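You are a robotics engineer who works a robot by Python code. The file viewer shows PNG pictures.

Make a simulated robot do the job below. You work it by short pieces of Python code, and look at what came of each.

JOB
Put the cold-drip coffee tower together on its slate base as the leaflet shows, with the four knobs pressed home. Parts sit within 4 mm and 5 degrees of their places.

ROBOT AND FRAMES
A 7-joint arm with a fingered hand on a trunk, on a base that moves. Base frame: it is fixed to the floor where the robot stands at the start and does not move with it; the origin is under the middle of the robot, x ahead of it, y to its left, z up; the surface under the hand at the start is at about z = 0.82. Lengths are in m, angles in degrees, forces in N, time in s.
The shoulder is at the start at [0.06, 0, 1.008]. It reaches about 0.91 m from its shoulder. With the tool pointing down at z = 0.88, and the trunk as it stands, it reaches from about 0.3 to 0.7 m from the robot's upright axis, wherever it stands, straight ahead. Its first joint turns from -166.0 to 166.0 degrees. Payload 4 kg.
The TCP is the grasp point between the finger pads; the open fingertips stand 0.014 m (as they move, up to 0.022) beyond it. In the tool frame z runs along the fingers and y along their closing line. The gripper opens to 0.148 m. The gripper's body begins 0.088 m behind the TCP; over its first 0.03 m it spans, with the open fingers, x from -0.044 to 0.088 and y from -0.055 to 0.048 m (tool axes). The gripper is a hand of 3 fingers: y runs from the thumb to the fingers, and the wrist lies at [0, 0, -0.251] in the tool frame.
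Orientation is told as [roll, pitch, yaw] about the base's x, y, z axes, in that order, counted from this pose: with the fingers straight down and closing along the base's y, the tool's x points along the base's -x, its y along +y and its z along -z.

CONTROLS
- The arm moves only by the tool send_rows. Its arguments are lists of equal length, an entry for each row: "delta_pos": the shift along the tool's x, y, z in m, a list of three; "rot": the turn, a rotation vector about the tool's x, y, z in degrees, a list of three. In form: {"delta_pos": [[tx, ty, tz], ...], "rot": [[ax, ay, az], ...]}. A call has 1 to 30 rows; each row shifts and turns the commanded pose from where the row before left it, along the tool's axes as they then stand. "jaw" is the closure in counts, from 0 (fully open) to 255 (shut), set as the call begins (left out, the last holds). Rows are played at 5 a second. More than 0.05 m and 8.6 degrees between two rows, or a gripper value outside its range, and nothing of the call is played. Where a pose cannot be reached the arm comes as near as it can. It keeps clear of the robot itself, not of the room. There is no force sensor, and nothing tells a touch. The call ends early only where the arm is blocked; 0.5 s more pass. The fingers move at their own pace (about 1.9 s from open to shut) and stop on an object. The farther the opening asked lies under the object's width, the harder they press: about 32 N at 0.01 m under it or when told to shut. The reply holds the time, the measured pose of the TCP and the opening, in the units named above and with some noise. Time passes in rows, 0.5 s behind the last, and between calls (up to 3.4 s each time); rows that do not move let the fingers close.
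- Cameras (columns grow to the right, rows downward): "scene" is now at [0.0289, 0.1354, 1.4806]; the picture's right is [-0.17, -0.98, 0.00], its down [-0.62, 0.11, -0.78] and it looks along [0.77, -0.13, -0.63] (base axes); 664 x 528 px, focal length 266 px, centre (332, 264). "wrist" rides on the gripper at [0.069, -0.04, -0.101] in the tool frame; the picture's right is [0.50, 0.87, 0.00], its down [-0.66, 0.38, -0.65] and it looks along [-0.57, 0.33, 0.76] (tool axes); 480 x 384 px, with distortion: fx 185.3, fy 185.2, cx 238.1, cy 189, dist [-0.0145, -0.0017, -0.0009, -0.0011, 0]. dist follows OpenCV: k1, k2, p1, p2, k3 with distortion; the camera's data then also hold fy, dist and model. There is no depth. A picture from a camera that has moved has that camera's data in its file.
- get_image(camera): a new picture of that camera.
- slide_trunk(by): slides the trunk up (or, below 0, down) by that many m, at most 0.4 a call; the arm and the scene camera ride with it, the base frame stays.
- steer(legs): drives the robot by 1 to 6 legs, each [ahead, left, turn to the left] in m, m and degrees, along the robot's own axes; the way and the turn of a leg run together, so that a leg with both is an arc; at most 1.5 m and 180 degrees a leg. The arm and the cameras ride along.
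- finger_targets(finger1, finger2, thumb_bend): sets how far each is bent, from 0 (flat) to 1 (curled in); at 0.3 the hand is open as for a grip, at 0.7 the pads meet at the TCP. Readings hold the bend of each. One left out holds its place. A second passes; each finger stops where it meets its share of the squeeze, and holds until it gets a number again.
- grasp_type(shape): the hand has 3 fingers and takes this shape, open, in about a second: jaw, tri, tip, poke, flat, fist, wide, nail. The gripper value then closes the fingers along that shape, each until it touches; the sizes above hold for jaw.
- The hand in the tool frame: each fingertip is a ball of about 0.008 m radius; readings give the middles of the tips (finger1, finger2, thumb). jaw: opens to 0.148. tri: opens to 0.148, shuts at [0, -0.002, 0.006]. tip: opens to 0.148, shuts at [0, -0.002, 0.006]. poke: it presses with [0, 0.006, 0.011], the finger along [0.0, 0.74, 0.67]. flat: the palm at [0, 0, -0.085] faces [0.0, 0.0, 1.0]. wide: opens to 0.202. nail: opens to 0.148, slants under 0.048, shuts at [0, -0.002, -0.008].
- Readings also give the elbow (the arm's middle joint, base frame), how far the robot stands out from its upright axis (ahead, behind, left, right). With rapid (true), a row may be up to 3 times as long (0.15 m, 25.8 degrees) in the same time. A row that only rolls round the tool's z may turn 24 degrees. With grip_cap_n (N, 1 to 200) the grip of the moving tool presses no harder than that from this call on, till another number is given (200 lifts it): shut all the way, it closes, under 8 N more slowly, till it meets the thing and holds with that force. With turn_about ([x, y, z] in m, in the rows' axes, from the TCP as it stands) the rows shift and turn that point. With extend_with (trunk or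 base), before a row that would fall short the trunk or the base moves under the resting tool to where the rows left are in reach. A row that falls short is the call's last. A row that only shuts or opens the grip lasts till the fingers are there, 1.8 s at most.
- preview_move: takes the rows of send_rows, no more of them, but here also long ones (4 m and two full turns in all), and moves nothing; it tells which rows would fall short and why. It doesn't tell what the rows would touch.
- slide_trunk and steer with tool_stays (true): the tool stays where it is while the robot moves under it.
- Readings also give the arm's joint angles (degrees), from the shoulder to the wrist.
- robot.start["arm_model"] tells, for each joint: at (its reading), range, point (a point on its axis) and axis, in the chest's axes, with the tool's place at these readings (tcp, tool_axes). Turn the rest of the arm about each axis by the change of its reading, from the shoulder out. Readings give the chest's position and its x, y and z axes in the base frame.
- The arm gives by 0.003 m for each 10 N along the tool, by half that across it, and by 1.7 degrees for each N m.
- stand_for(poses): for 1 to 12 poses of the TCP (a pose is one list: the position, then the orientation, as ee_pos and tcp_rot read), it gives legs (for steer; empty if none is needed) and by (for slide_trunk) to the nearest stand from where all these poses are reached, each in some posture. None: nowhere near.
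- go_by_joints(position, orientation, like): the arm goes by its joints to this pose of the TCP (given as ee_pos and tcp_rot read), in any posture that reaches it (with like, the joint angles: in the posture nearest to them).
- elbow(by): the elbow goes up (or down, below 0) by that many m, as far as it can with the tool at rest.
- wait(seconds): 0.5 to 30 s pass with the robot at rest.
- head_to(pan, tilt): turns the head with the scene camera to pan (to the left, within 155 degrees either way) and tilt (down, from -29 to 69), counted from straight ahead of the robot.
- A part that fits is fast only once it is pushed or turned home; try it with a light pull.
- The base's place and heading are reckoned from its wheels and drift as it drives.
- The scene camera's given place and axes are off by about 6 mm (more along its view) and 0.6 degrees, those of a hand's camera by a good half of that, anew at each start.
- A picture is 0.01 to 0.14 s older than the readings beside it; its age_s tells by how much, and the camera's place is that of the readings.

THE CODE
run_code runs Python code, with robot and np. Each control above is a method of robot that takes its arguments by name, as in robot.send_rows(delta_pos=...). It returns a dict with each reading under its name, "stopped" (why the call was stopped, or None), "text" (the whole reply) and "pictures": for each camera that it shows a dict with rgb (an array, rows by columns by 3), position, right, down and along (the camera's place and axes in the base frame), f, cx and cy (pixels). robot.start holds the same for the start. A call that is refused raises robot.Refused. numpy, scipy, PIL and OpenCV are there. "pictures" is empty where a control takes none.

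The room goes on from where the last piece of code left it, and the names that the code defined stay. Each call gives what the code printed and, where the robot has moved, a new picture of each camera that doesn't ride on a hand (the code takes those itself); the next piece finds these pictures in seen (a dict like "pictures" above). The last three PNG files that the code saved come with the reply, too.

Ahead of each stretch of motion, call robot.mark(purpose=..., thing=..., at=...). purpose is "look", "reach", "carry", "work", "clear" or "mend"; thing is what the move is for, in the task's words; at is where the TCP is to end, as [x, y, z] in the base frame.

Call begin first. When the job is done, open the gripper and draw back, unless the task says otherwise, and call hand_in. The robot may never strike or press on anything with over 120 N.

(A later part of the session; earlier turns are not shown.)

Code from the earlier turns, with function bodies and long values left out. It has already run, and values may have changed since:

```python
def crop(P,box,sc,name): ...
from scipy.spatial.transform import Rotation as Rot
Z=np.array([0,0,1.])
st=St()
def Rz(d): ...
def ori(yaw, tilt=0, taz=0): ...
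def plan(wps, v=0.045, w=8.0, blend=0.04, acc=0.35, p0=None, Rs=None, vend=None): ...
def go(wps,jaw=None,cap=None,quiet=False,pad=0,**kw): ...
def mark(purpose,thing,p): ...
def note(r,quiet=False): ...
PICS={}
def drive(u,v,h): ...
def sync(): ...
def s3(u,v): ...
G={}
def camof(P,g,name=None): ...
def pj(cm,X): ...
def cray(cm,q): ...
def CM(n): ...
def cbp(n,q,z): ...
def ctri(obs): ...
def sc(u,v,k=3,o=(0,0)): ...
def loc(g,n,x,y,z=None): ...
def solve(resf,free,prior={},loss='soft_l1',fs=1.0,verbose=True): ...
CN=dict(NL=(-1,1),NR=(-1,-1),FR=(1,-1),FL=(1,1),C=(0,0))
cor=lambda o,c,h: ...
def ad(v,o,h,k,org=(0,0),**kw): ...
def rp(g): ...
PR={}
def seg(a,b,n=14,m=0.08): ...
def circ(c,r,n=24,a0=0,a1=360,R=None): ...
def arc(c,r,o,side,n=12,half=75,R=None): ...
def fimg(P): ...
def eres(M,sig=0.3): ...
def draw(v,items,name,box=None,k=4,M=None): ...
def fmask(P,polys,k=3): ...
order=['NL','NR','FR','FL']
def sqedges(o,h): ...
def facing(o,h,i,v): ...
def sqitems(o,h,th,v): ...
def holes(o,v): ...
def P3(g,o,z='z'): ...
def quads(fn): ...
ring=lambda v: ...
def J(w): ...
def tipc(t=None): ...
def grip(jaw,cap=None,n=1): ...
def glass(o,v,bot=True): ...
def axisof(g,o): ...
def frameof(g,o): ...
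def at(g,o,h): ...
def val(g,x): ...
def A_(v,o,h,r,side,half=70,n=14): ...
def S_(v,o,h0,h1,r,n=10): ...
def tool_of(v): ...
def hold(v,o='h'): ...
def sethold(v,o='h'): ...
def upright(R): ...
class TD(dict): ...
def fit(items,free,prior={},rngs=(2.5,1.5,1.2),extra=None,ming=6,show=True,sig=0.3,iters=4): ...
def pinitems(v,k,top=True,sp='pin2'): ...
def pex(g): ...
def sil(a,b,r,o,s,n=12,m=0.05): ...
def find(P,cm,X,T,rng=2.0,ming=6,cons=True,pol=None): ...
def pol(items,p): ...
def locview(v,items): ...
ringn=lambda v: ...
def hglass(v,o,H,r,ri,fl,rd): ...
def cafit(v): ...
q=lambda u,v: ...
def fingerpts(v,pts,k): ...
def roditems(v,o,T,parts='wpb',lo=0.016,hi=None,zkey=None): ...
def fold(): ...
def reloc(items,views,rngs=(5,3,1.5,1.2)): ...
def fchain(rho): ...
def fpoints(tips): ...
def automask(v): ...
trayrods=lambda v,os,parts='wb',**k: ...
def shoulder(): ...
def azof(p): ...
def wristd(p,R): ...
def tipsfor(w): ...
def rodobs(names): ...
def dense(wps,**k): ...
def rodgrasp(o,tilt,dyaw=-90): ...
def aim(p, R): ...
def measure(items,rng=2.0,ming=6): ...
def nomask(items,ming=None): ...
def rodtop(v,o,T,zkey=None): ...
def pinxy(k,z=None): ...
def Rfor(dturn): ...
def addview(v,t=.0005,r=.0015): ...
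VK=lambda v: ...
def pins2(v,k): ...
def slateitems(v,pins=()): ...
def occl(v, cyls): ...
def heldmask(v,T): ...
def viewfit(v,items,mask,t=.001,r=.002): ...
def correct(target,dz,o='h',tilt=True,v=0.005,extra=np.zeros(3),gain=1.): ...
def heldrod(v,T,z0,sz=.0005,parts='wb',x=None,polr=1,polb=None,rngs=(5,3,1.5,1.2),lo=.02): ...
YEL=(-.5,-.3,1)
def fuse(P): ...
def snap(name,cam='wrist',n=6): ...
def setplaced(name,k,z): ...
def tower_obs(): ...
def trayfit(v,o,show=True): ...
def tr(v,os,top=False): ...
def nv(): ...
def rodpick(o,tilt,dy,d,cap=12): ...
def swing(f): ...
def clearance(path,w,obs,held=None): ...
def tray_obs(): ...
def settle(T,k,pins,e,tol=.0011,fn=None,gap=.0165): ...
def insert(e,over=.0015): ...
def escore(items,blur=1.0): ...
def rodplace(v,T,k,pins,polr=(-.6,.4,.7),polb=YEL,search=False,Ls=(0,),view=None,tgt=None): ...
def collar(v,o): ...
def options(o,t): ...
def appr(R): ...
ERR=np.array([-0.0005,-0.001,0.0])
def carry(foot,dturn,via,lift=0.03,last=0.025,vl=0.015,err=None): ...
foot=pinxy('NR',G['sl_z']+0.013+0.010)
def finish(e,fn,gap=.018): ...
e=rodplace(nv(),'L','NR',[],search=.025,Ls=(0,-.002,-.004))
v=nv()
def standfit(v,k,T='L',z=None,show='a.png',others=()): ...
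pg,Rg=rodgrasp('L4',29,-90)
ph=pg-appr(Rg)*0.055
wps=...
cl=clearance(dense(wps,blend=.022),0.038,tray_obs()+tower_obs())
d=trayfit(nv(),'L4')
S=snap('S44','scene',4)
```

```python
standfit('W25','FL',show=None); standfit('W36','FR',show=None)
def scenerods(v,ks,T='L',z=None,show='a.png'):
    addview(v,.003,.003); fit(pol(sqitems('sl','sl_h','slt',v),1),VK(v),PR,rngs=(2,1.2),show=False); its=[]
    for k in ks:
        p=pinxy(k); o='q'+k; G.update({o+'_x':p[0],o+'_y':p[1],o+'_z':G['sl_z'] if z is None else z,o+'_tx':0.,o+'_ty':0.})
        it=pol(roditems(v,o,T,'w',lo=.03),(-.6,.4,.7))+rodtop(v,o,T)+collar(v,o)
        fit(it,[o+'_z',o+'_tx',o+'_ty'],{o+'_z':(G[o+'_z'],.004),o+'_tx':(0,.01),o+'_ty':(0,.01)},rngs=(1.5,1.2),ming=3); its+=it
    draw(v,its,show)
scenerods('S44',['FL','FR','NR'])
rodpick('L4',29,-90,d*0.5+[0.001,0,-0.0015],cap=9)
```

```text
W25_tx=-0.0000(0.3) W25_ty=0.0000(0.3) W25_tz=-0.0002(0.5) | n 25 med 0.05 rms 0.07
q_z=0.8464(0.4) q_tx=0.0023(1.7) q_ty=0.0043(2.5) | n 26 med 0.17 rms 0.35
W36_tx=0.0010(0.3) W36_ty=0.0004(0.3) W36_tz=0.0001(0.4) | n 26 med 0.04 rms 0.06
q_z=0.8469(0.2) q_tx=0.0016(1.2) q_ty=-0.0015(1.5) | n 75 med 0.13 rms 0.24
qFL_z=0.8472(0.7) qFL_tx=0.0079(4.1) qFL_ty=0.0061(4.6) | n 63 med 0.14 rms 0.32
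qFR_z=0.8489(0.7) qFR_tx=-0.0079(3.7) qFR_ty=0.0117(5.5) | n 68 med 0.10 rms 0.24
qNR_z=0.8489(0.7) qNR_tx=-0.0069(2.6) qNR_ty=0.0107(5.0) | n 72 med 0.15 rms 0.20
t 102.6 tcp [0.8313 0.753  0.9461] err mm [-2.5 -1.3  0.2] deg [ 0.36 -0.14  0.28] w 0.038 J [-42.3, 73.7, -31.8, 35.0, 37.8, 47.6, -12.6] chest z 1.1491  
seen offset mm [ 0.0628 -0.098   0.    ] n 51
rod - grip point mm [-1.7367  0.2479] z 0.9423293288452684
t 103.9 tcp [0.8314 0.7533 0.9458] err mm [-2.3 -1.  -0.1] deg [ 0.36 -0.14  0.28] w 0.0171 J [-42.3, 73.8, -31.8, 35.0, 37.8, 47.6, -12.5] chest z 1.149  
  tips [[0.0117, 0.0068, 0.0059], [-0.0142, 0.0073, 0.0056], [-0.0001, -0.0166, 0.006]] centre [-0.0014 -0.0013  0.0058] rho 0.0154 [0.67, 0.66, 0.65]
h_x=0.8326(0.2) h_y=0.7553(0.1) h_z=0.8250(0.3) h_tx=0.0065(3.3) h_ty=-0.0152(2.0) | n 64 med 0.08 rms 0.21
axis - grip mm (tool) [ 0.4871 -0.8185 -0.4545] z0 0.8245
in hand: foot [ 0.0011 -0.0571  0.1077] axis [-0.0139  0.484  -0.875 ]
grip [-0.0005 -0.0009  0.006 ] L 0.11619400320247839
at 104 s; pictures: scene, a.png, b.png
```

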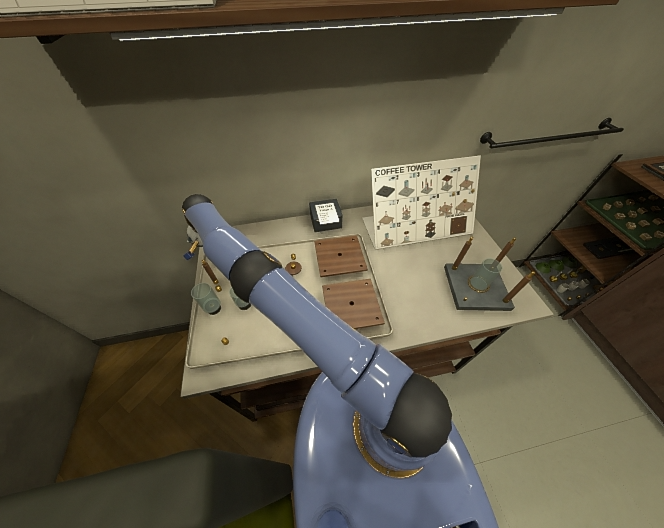

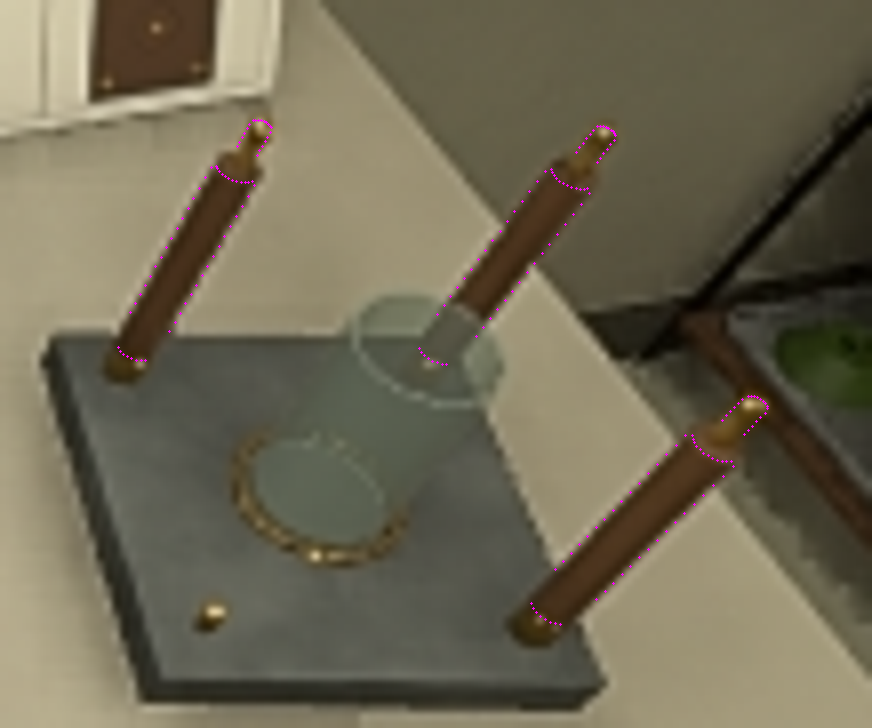

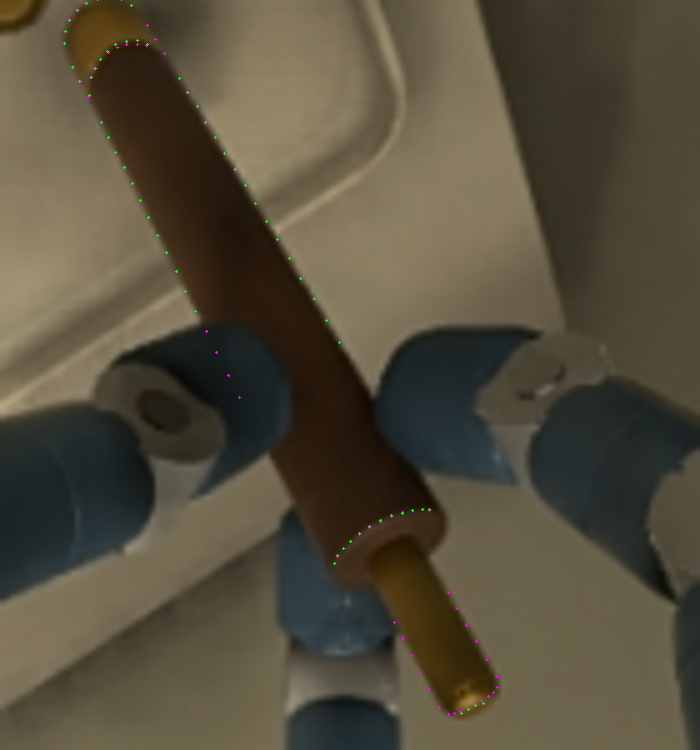

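```python
swing(.33)
foot=pinxy('NL',G['sl_z']+0.013+0.010)
wps=carry(foot,azof(foot)-azof(st.mp),[([0.84,0.68,0.895],0.03),([0.80,0.48,0.90],0.2),([0.52,0.08,0.90],0.85)],last=.025)
cl=clearance(dense(wps,blend=0.03),0.015,tray_obs()+tower_obs(),(.13,.009)); print(cl); assert min(cl.values())>8
mark('carry','long rod',wps[-1][0]-[0,0,0.023])
go(wps,blend=0.03)
st.tcs=.0006
e=rodplace(nv(),'L','NL',['NL'],search=.125)
```

```text
max wrist dist 0.655
{'K3': 25}
t 109.7 tcp [ 0.4828 -0.0553  0.9905] err mm [-1.1 -3.4  0. ] deg [ 0.15 -0.2   0.27] w 0.0172 J [9.7, 32.4, -52.0, 116.1, 52.4, 32.3, -44.2] chest z 1.1491  
h_x=0.4881(0.1) h_y=-0.0649(0.2) h_z=0.8693(0.3) h_tx=-0.0372(1.1) h_ty=0.0771(2.5) | n 83 med 0.20 rms 0.31
axis - grip mm (tool) [-0.6012  0.179   0.0666] z0 0.8689
W47_tx=-0.0003(0.3) W47_ty=0.0012(0.3) W47_tz=-0.0003(0.4) | n 51 med 0.11 rms 0.17
in hand: foot [-0.0027 -0.0301  0.1181] axis [ 0.0135  0.2532 -0.9673]
pin - foot mm [ -4.3   9.7 -23.7] tilt deg [-2.23  4.46] moved in hand mm 10.5
at 110 s; pictures: scene, a.png
```

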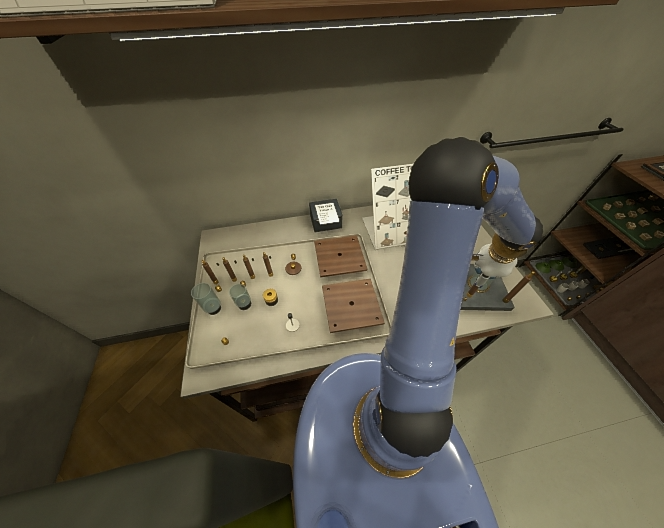

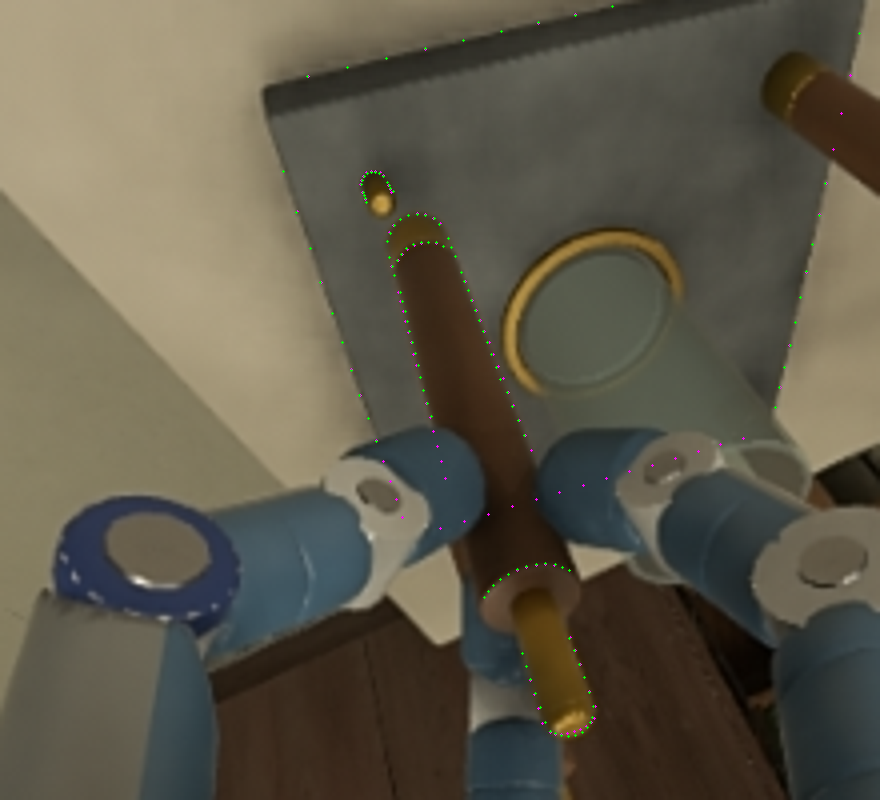

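```python
e=finish(e,lambda: rodplace(nv(),'L','NL',['NL']))
e=rodplace(nv(),'L','NL',[],search=.025,Ls=(0,-.002,-.004))
```

```text
shift mm [-4.3  9.7 -5.7] turn deg 4.97
t 110.6 tcp [ 0.4844 -0.0536  0.9849] err mm [ 0.  -2.  -0.4] deg [ 0.17 -0.18  0.17] w 0.0166 J [11.2, 35.7, -52.5, 111.8, 49.6, 39.3, -40.8] chest z 1.1491  
h_x=0.4847(0.1) h_y=-0.0562(0.2) h_z=0.8628(0.3) h_tx=-0.0108(1.2) h_ty=0.0100(2.5) | n 80 med 0.22 rms 0.31
axis - grip mm (tool) [-0.5719  0.0172 -0.0019] z0 0.8628
W48_tx=0.0002(0.3) W48_ty=0.0007(0.3) W48_tz=0.0004(0.4) | n 40 med 0.11 rms 0.17
in hand: foot [-0.0021 -0.0285  0.1185] axis [ 0.0086  0.2386 -0.9711]
pin - foot mm [ -1.5   1.5 -17.9] tilt deg [-0.69  0.63] moved in hand mm 1.7
Traceback (most recent call last):
  File "code62", line 2, in <module>
    e=finish(e,lambda: rodplace(nv(),'L','NL',['NL']))
  File "code58", line 4, in finish
    assert st.moved<.0015 and np.linalg.norm(e[:2])<.0014, 'look first'
           ^^^^^^^^^^^^^^^^^^^^^^^^^^^^^^^^^^^^^^^^^^^^^^
AssertionError: look first
at 111 s; pictures: scene, a.png
```

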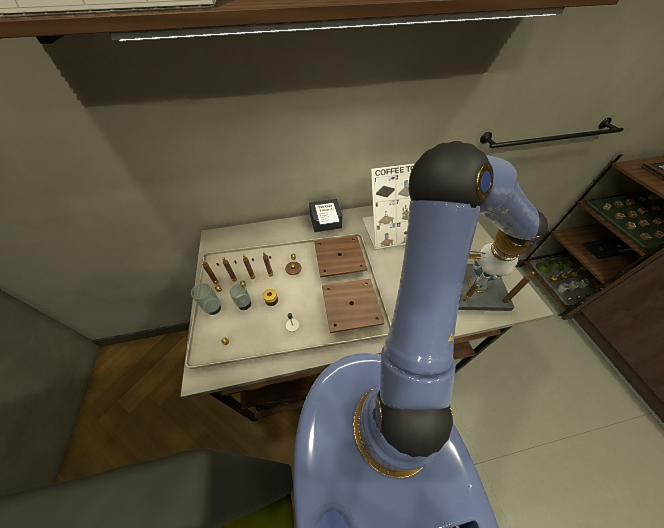

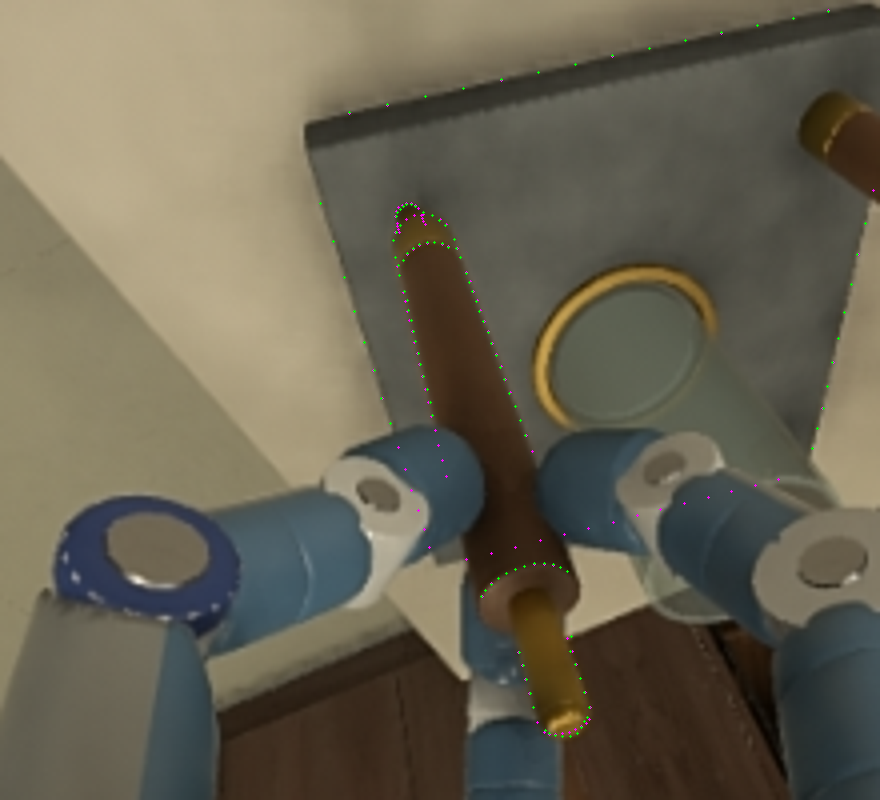

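```python
e=finish(e,lambda: rodplace(nv(),'L','NL',['NL']),gap=.016)
e=rodplace(nv(),'L','NL',[],search=.025,Ls=(0,-.002,-.004))
```

```text
shift mm [-4.3  9.7 -7.7] turn deg 0.93
t 111.6 tcp [ 0.4804 -0.0441  0.9781] err mm [-1.2 -0.8  0.4] deg [0.08 0.07 0.18] w 0.0165 J [10.4, 35.9, -52.3, 113.0, 49.4, 38.8, -40.4] chest z 1.1491  
h_x=0.4837(0.2) h_y=-0.0453(0.3) h_z=0.8548(0.3) h_tx=-0.0328(1.8) h_ty=0.0041(3.4) | n 55 med 0.17 rms 0.39
axis - grip mm (tool) [-0.096  -0.5583 -0.136 ] z0 0.8556
W49_tx=0.0012(0.3) W49_ty=0.0000(0.3) W49_tz=0.0002(0.4) | n 32 med 0.08 rms 0.11
in hand: foot [ 0.0015 -0.0263  0.1198] axis [-0.0177  0.2127 -0.977 ]
pin - foot mm [-1.4 -8.9 -9.7] tilt deg [-1.91  0.25] moved in hand mm 4.4
Traceback (most recent call last):
  File "code63", line 2, in <module>
    e=finish(e,lambda: rodplace(nv(),'L','NL',['NL']),gap=.016)
  File "code58", line 4, in finish
    assert st.moved<.0015 and np.linalg.norm(e[:2])<.0014, 'look first'
           ^^^^^^^^^^^^^^^^^^^^^^^^^^^^^^^^^^^^^^^^^^^^^^
AssertionError: look first
at 112 s; pictures: scene, a.png
```

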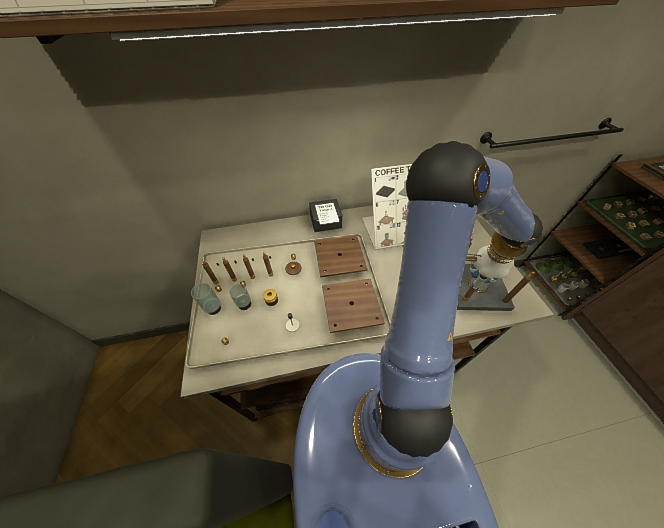

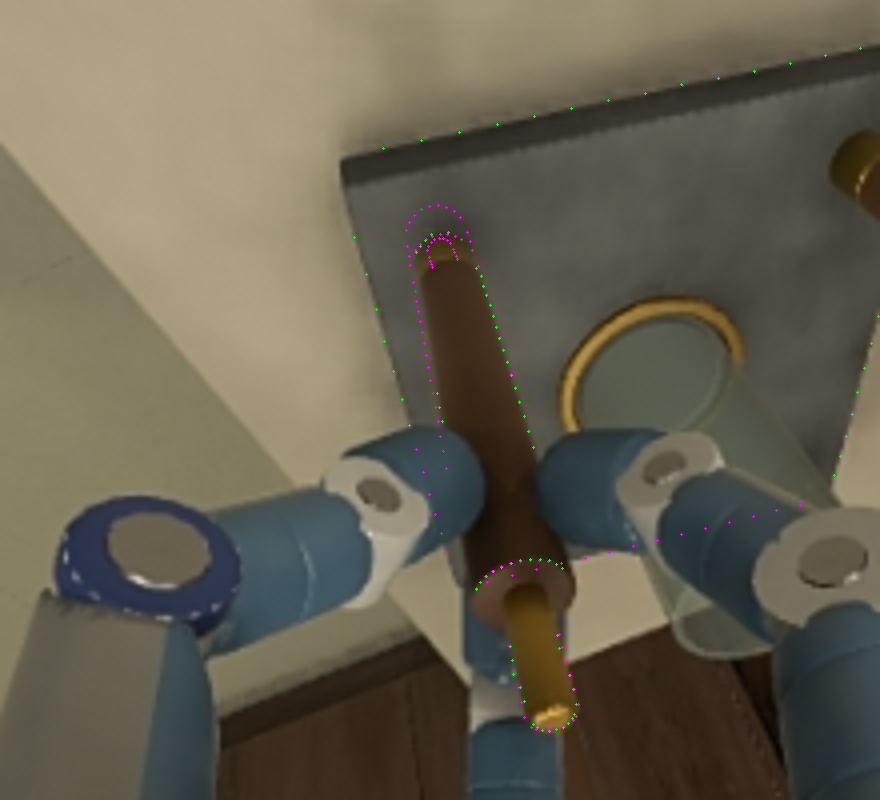

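```python
st.ha=np.array([0.0086,0.2386,-0.9711]); st.hp=st.tc_-st.ha*st.hL
e=rodplace('W49','L','NL',[],search=.125,Ls=(0,-.002))
```

```text
h_x=0.4829(0.1) h_y=-0.0532(0.2) h_z=0.8556(0.3) h_tx=-0.0259(1.2) h_ty=0.0650(2.6) | n 80 med 0.19 rms 0.26
axis - grip mm (tool) [-0.7023  0.1021  0.0209] z0 0.8556
W49_tx=0.0012(0.3) W49_ty=0.0000(0.3) W49_tz=0.0002(0.4) | n 32 med 0.08 rms 0.11
in hand: foot [-0.0042 -0.0205  0.1204] axis [ 0.0253  0.1701 -0.9851]
pin - foot mm [ -0.5  -0.9 -10.5] tilt deg [-1.53  3.74] moved in hand mm 8.6
at 112 s; pictures: a.png
```

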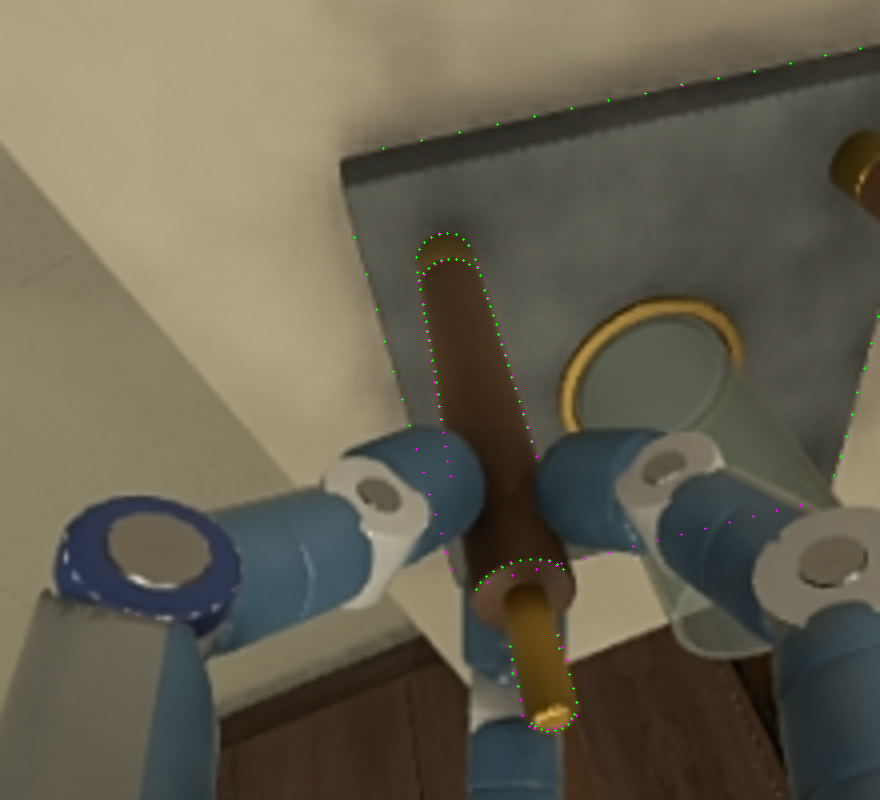

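```python
mark('mend','long rod',st.p+[.003,-.008,-.012])
d=np.array([-G['h_tx'],-G['h_ty'],0])*st.hL+np.r_[e[:2],0]*.7; print(d)
a=axisof(G,'h'); ax=np.cross(a,Z); D=Rot.from_rotvec(ax*.4).as_matrix()
p=st.p+d
go([(p+[0,0,-.002],D@st.R,.004),(p+[0,0,-.012],None,.004)],acc=1,blend=.001)
e=rodplace(nv(),'L','NL',[],search=.075,Ls=(0,-.002,-.004))
```

```text
[ 0.0027 -0.0082  0.    ]
t 112.8 tcp [ 0.4844 -0.0522  0.9682] err mm [ 0.1 -0.7  2.5] deg [-0.02 -0.21  0.19] w 0.0169 J [13.3, 38.5, -50.6, 110.0, 49.9, 41.0, -40.5] chest z 1.1493  
h_x=0.4835(0.1) h_y=-0.0542(0.2) h_z=0.8472(0.3) h_tx=-0.0018(1.2) h_ty=0.0045(2.6) | n 80 med 0.18 rms 0.30
axis - grip mm (tool) [-0.285   0.2109  0.0414] z0 0.8479
W50_tx=0.0009(0.3) W50_ty=0.0001(0.3) W50_tz=0.0006(0.4) | n 31 med 0.10 rms 0.11
in hand: foot [-0.0028 -0.0247  0.1183] axis [ 0.0172  0.2088 -0.9778]
pin - foot mm [-0.8 -0.  -2.4] tilt deg [-0.14  0.27] moved in hand mm 4.8
at 113 s; pictures: scene, a.png
```

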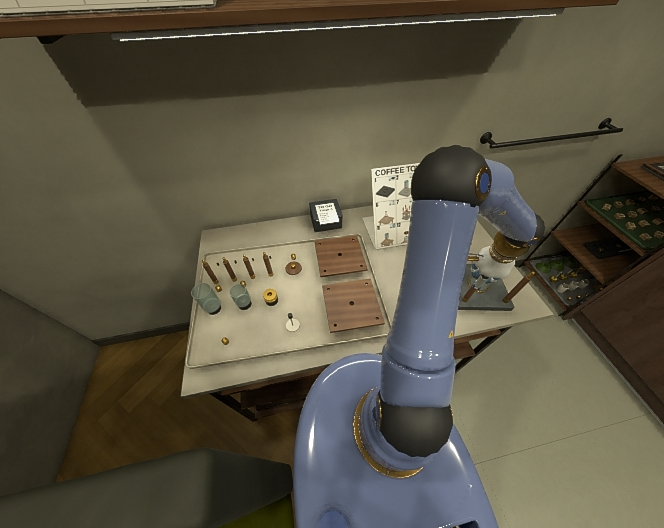

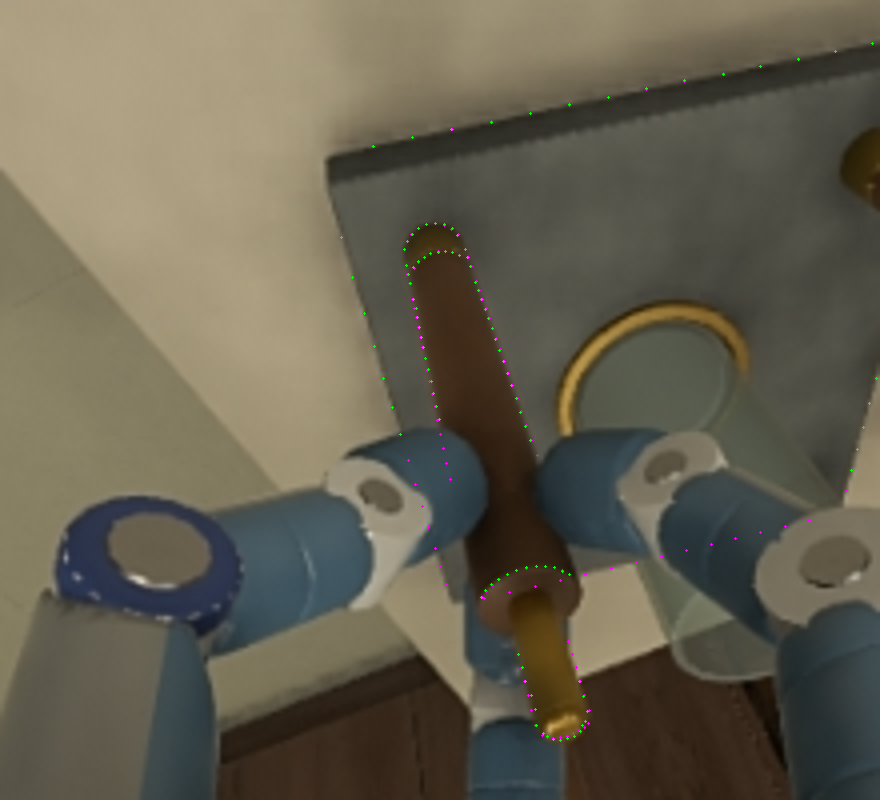

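```python
setplaced('L4','NL',G['sl_z'])
mark('clear','long rod',st.p+[0,0,0.07])
grip(J(0.038))
YB=np.degrees(G['b1_a'])-90
wps=[(st.p-appr(st.R)*0.08,None,0.03),([0.51,0.11,1.05],ori(-112,3,-40))]
cl=clearance(dense(wps,blend=.022),0.038,tray_obs()+tower_obs()); print(cl); assert min(cl.values())>2
mark('reach','lower board',[G['b1_x'],G['b1_y'],.843])
go(wps,blend=.022)
r=robot.grasp_type(shape='wide'); note(r); print(r['fingertips'],r['bend'])
v=nv(); snap(v); S=snap('S51','scene',4); crop(PICS[v],(0,0,480,384),3,'a.png'); print(v)
```

```text
t 114.2 tcp [ 0.484  -0.0515  0.966 ] err mm [-0.3  0.   0.3] deg [ 0.13 -0.09  0.09] w 0.0377 J [13.5, 38.7, -50.4, 110.0, 50.1, 40.8, -40.7] chest z 1.1491  
  tips [[0.0231, 0.0134, 0.0062], [-0.0229, 0.0138, 0.0056], [0.0, -0.0266, 0.0064]] centre [-0.      0.0001  0.0061] rho 0.0267 [0.6, 0.6, 0.6]
{'L4': 4}
t 116.4 tcp [0.5062 0.1068 1.0493] err mm [-3.8 -3.2 -0.7] deg [ 0.06 -0.18  0.04] w 0.038 J [-17.8, 20.3, -61.2, 116.9, 23.1, 51.9, -33.7] chest z 1.1482  
t 117.3 tcp [0.5064 0.1066 1.0492] err mm [-3.6 -3.4 -0.8] deg [ 0.12 -0.31 -0.06] w 0.1685 J [-17.7, 20.3, -61.1, 116.9, 23.2, 52.1, -33.9] chest z 1.1482  
[[0.0945, 0.0543, -0.0104], [-0.0941, 0.0541, -0.011], [0.0002, -0.1047, -0.0084]] [0.05, 0.06, 0.32]
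W51
at 118 s; pictures: scene, a.png
```

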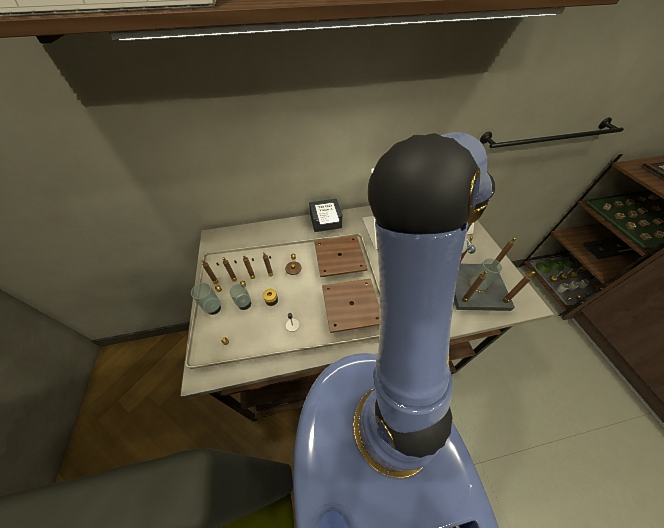

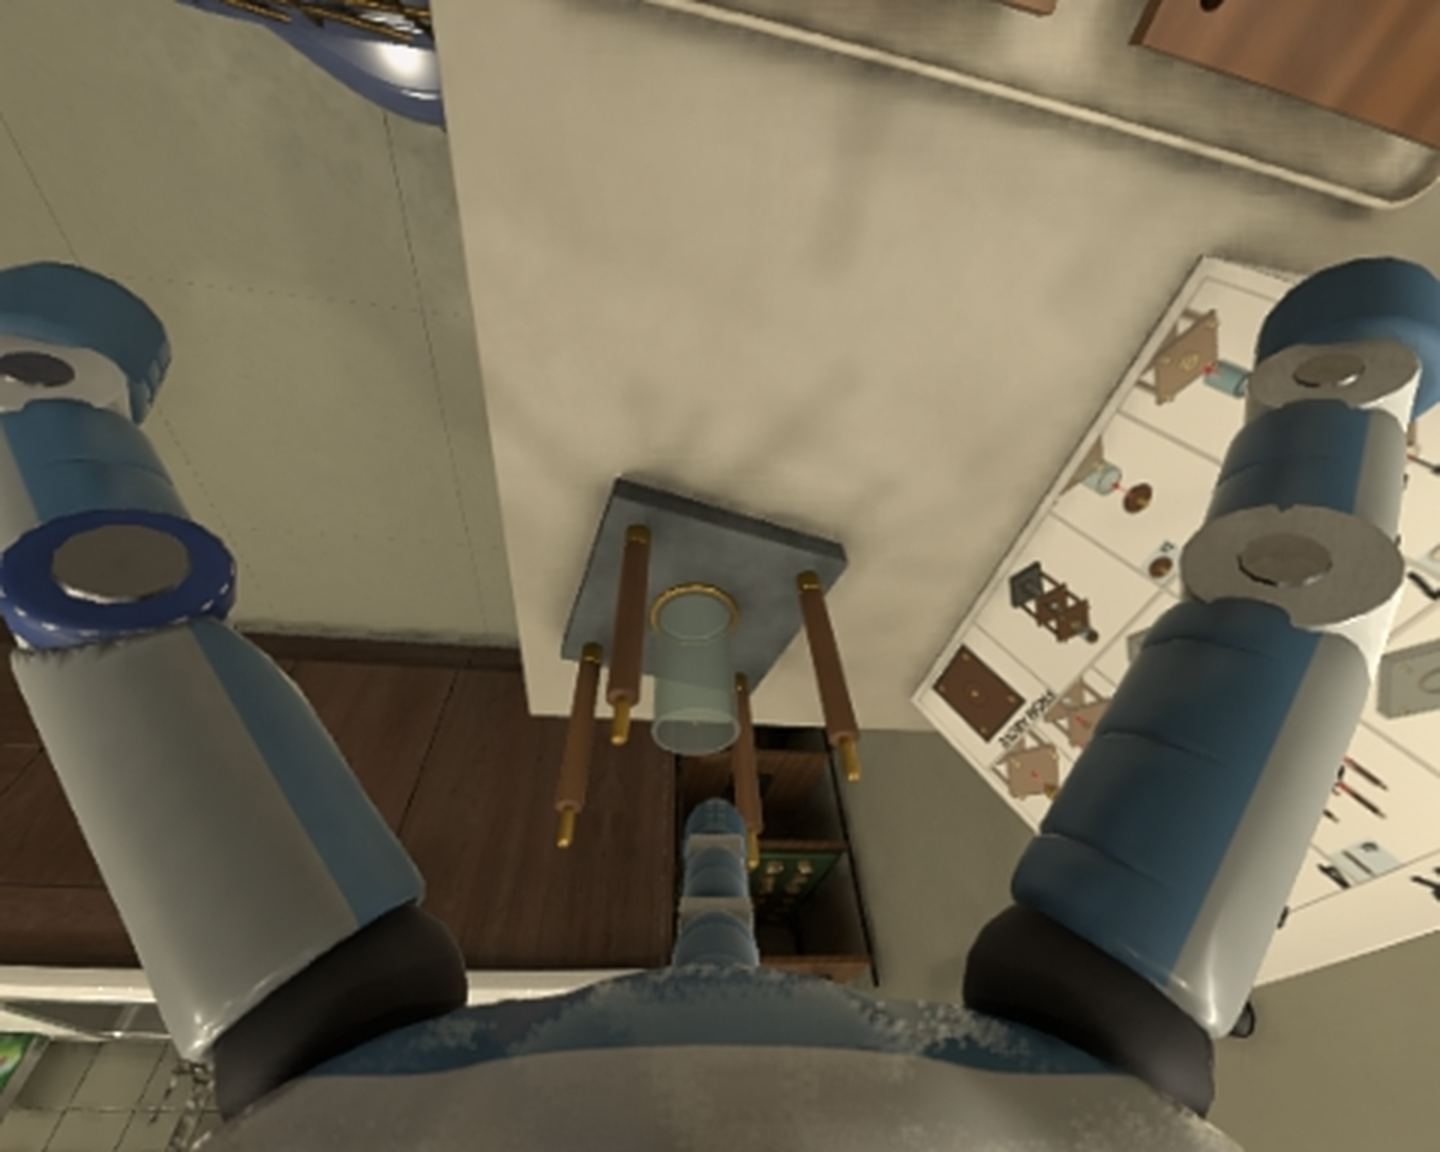

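```python
print(fingerpts('W51',[(120,563),(37,370)],3))
def fing1(v,pts,k):
    P=PICS[v]; out=[]; n=np.array([.5,-.866,0]); e=np.array([.866,.5,0])
    for p in pts:
        o,d=cray(CM(v),sc(*p,k)); o=P['tR'].T@(o-P['tcp']); d=P['tR'].T@d; X=o+d*(0.011-o@n)/(d@n); out.append(np.round([X@e,X[2]],4).tolist())
    return out
print(fing1('W51',[(1285,560),(1329,371)],3),fing1('W4',[(1157,548),(1117,395)],3))
v='W51'; PICS[v]['mask'][:,140:330]=False; PICS[v]['mask'][262:,222:248]=True
viewfit(v,slateitems(v),occl(v,[(b,b+[0,0,h],r+.002) for n,b,h,r in tower_obs() if n!='carafe'])); its=[]
for k in order:
    p=pinxy(k); o='q'+k; G.update({o+'_x':p[0],o+'_y':p[1],o+'_z':.847,o+'_tx':0.,o+'_ty':0.})
    it=pol(roditems(v,o,'L','w',lo=.03),(-.6,.4,.7))+rodtop(v,o,'L')+pol(roditems(v,o,'L','b'),YEL)+collar(v,o)
    fit(it,[o+'_z',o+'_tx',o+'_ty'],{o+'_z':(.847,.002),o+'_tx':(0,.01),o+'_ty':(0,.01)},rngs=(1.5,1.2),ming=3); its+=it
draw(v,its,'b.png')
Rb=ori(YB); CB=-0.008
pb=loc(G,'b1',0,0)-Rb@np.array([0,CB,0]); pb[2]=0.90
go([(pb+[0,-.02,.04],Rb),(pb,Rb,.02)],jaw=0)
v=nv(); snap(v); print(st.r['fingertips'],st.r['bend']); crop(PICS[v],(0,0,480,384),3,'a.png')
```

```text
[[0.075, -0.058], [0.098, -0.036]]
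[[0.0738, -0.0564], [0.0946, -0.0322]] [[0.0658, -0.0487], [0.0768, -0.0181]]
W51_tx=0.0008(0.5) W51_ty=0.0007(0.4) W51_tz=-0.0003(0.6) | n 46 med 0.08 rms 0.11
qNL_z=0.8474(0.3) qNL_tx=0.0086(0.8) qNL_ty=0.0052(3.8) | n 85 med 0.27 rms 0.29
qNR_z=0.8478(0.3) qNR_tx=0.0059(1.2) qNR_ty=0.0153(5.0) | n 68 med 0.15 rms 0.24
qFR_z=0.8477(0.3) qFR_tx=0.0013(2.0) qFR_ty=0.0134(6.7) | n 49 med 0.38 rms 0.48
qFL_z=0.8473(0.3) qFL_tx=0.0039(1.9) qFL_ty=0.0083(4.0) | n 87 med 0.14 rms 0.29
t 119.7 tcp [0.5532 0.3121 0.9006] err mm [-1.6 -1.   0.6] deg [ 0.2  -0.01 -0.04] w 0.2016 J [-29.1, 34.8, -37.3, 125.1, 40.3, 32.6, -36.0] chest z 1.1487  
[[0.0951, 0.0551, -0.0118], [-0.0946, 0.0541, -0.0122], [0.0005, -0.1085, -0.0132]] [0.05, 0.04, 0.0]
at 120 s; pictures: scene, b.png, a.png
```

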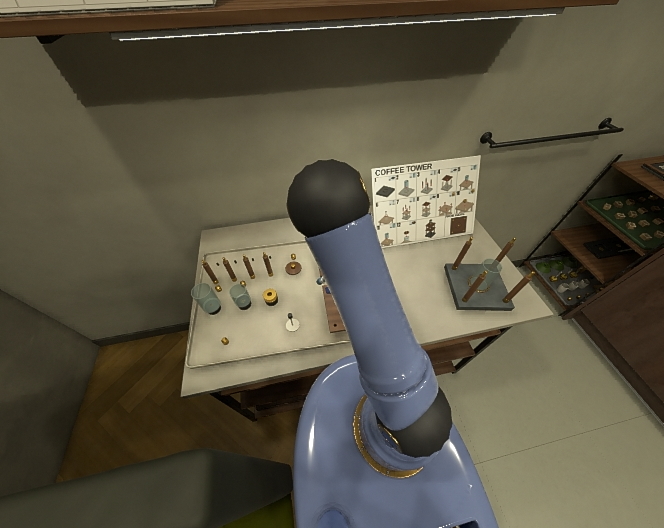

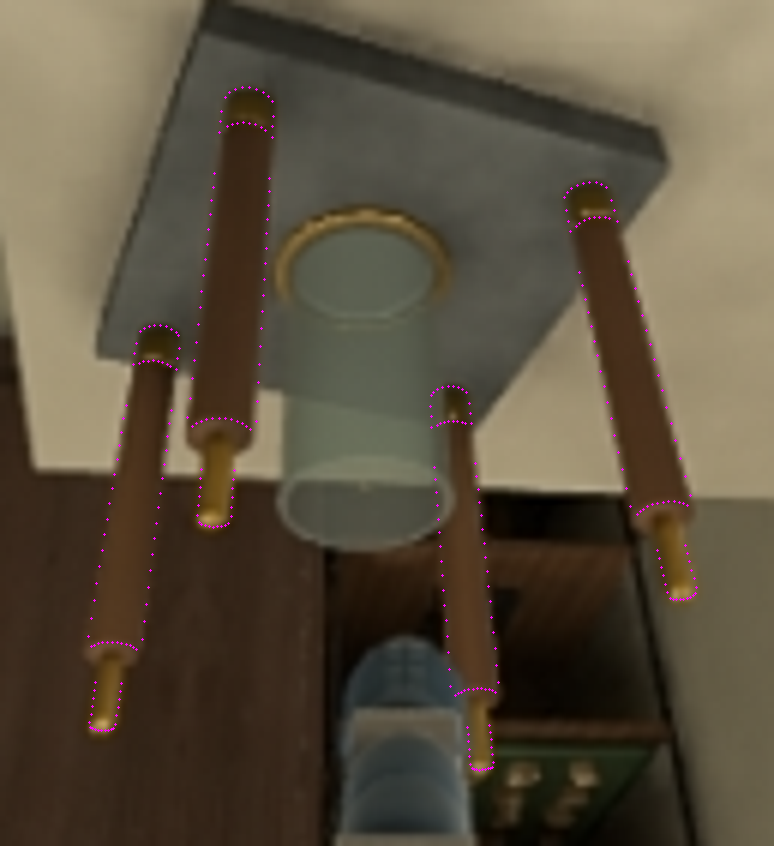

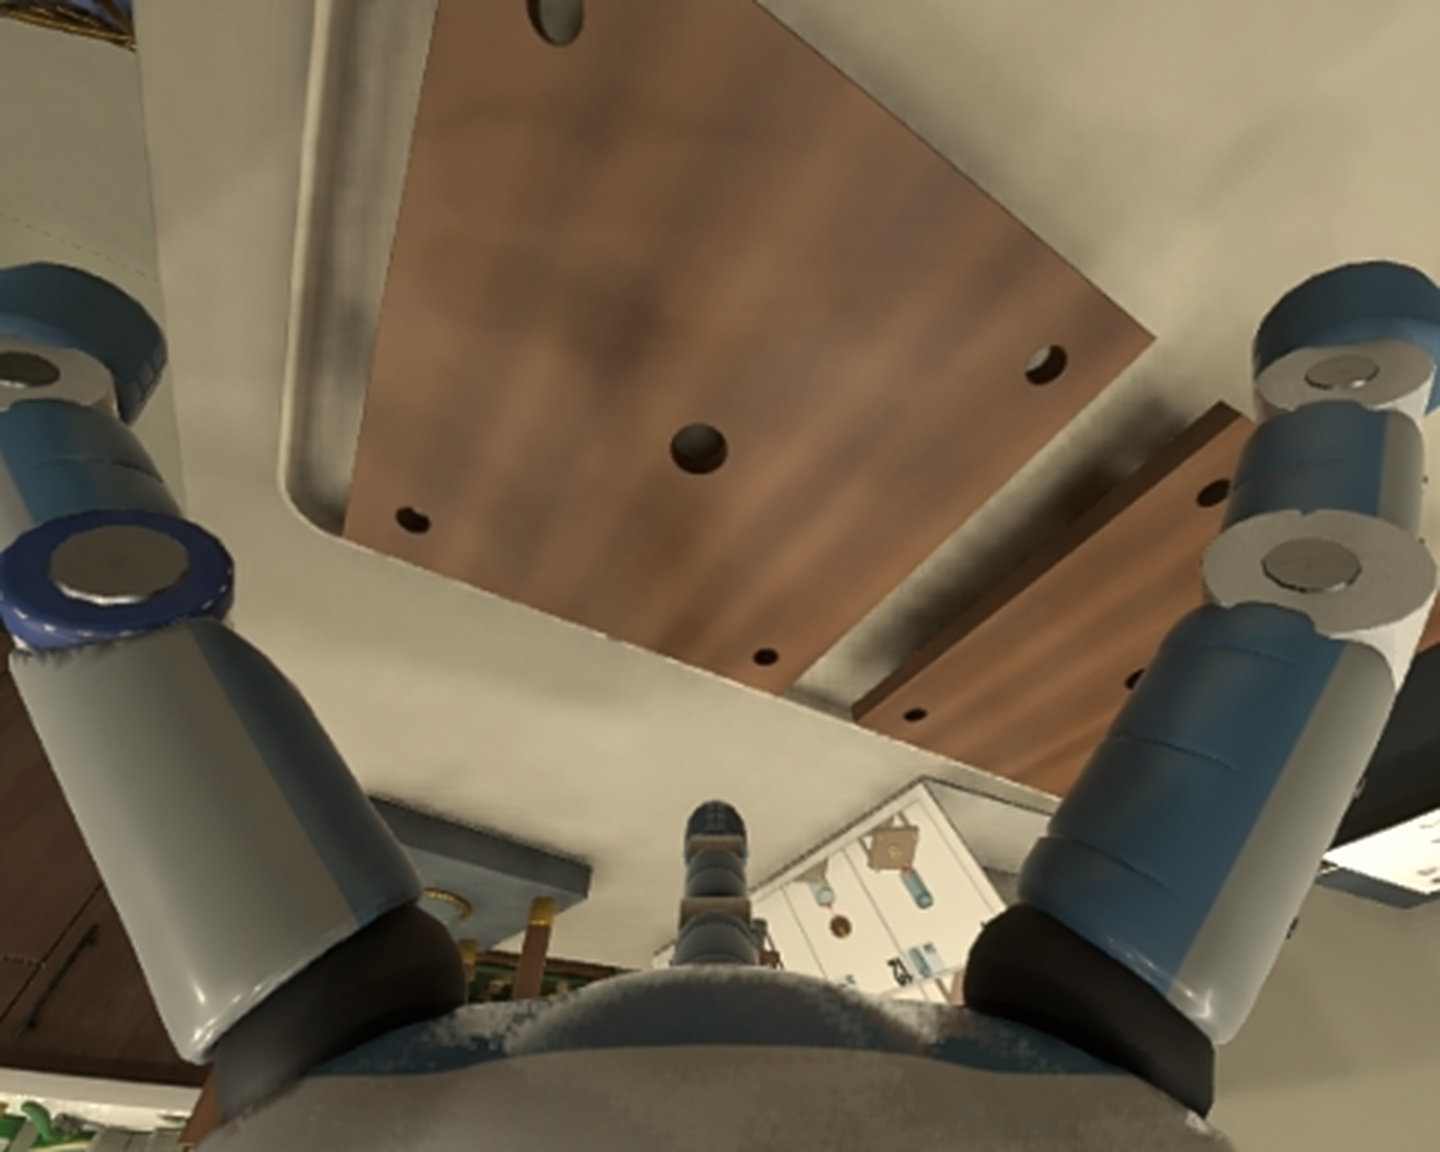

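```python
def fchain(rho):
    xs=[.008,.016,.034,.05,.082,.109]
    return [(0.036,-0.088),(np.interp(rho,xs,[.044,.049,.059,.066,.066,.075]),np.interp(rho,xs,[-.041,-.042,-.044,-.047,-.048,-.058])),(np.interp(rho,xs,[.017,.025,.042,.055,.077,.098]),np.interp(rho,xs,[-.015,-.015,-.016,-.016,-.018,-.034])),(rho,np.interp(rho,[.082,.109],[.006,-.012]))]
def bloc(g,o,x,y,dz=0):
    a=g[o+'_a']; F=frameof(g,o); return P3(g,o)+F@np.array([np.cos(a)*x-np.sin(a)*y,np.sin(a)*x+np.cos(a)*y,dz])
def boarditems(v,o,edges=True,ks=CN,ep=1):
    it=[]
    if edges:
        for i in range(4):
            a,b=np.array(CN[order[i]]),np.array(CN[order[(i+1)%4]]); m=bloc(G,o,*((a+b)/2*G['bh'])); fc=(CM(v)[0]-m)@(m-P3(G,o))>0
            it+=pol([(v,lambda g,c,a=a,b=b,dz=-G['bt']*fc:seg(bloc(g,o,*(a*g['bh']),dz),bloc(g,o,*(b*g['bh']),dz),24,.03))],ep)
    for k in ks:
        it+=pol([(v,lambda g,c,k=k:arc(bloc(g,o,CN[k][0]*.066,CN[k][1]*.066),g['rc' if k=='C' else 'rh'],c,'far',10,65,frameof(g,o)))],1)
    return it
def setb(src): G.update(hb_x=G[src+'_x'],hb_y=G[src+'_y'],hb_z=G[src+'_z'],hb_a=G[src+'_a'],hb_tx=0.,hb_ty=0.)
def boardfit(v,free=('x','y','z','a'),sz=.001,show='a.png',rngs=(4,2,1.2),**k):
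    automask(v); it=boarditems(v,'hb',**k); M=fit(it,['hb_'+a for a in free],{'hb_z':(G['hb_z'],sz)},rngs=rngs)
    P=PICS[v]; st.hp=P['tR'].T@(P3(G,'hb')-P['tcp']); st.ha=P['tR'].T@axisof(G,'hb'); st.hx=P['tR'].T@(bloc(G,'hb',1,0)-P3(G,'hb'))
    print('board in tool',st.hp,'normal',st.ha,'x axis',st.hx)
    if show: draw(v,it,show,(0,0,480,330),3,M)
setb('b1'); boardfit('W52',show=None)
CB=-0.010; Rb=ori(np.degrees(G['hb_a'])-90); pb=P3(G,'hb')-Rb@np.array([0,CB,0]); pb[2]=G['hb_z']-0.003-0.012
pc,Rc_=aim(pb,Rb)
go([(pc+[0,0,.012],Rc_,.015)],jaw=0)
setb('b1'); v=nv(); snap(v); boardfit(v); print(st.r['fingertips'])
```

```text
hb_x=0.5465(0.0) hb_y=0.3141(0.0) hb_z=0.8573(0.1) hb_a=-0.0471(0.5) | n 122 med 0.11 rms 0.19
board in tool [ 0.0016 -0.0065  0.0427] normal [ 0.0033  0.0002 -1.    ] x axis [0.0016 1.     0.0002]
t 121.0 tcp [0.5574 0.3154 0.8576] err mm [-1.   0.7  3.3] deg [ 0.33 -0.02 -0.12] w 0.2016 J [-23.5, 40.5, -30.0, 124.0, 46.1, 27.0, -40.5] chest z 1.1487  
hb_x=0.5469(0.0) hb_y=0.3139(0.0) hb_z=0.8585(0.0) hb_a=-0.0476(0.6) | n 88 med 0.08 rms 0.16
board in tool [-0.0011 -0.0092 -0.0008] normal [ 0.0034  0.0005 -1.    ] x axis [0.0016 1.     0.0005]
[[0.0951, 0.0551, -0.0118], [-0.0946, 0.0541, -0.0122], [0.0005, -0.1085, -0.0132]]
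at 121 s; pictures: scene, a.png
```

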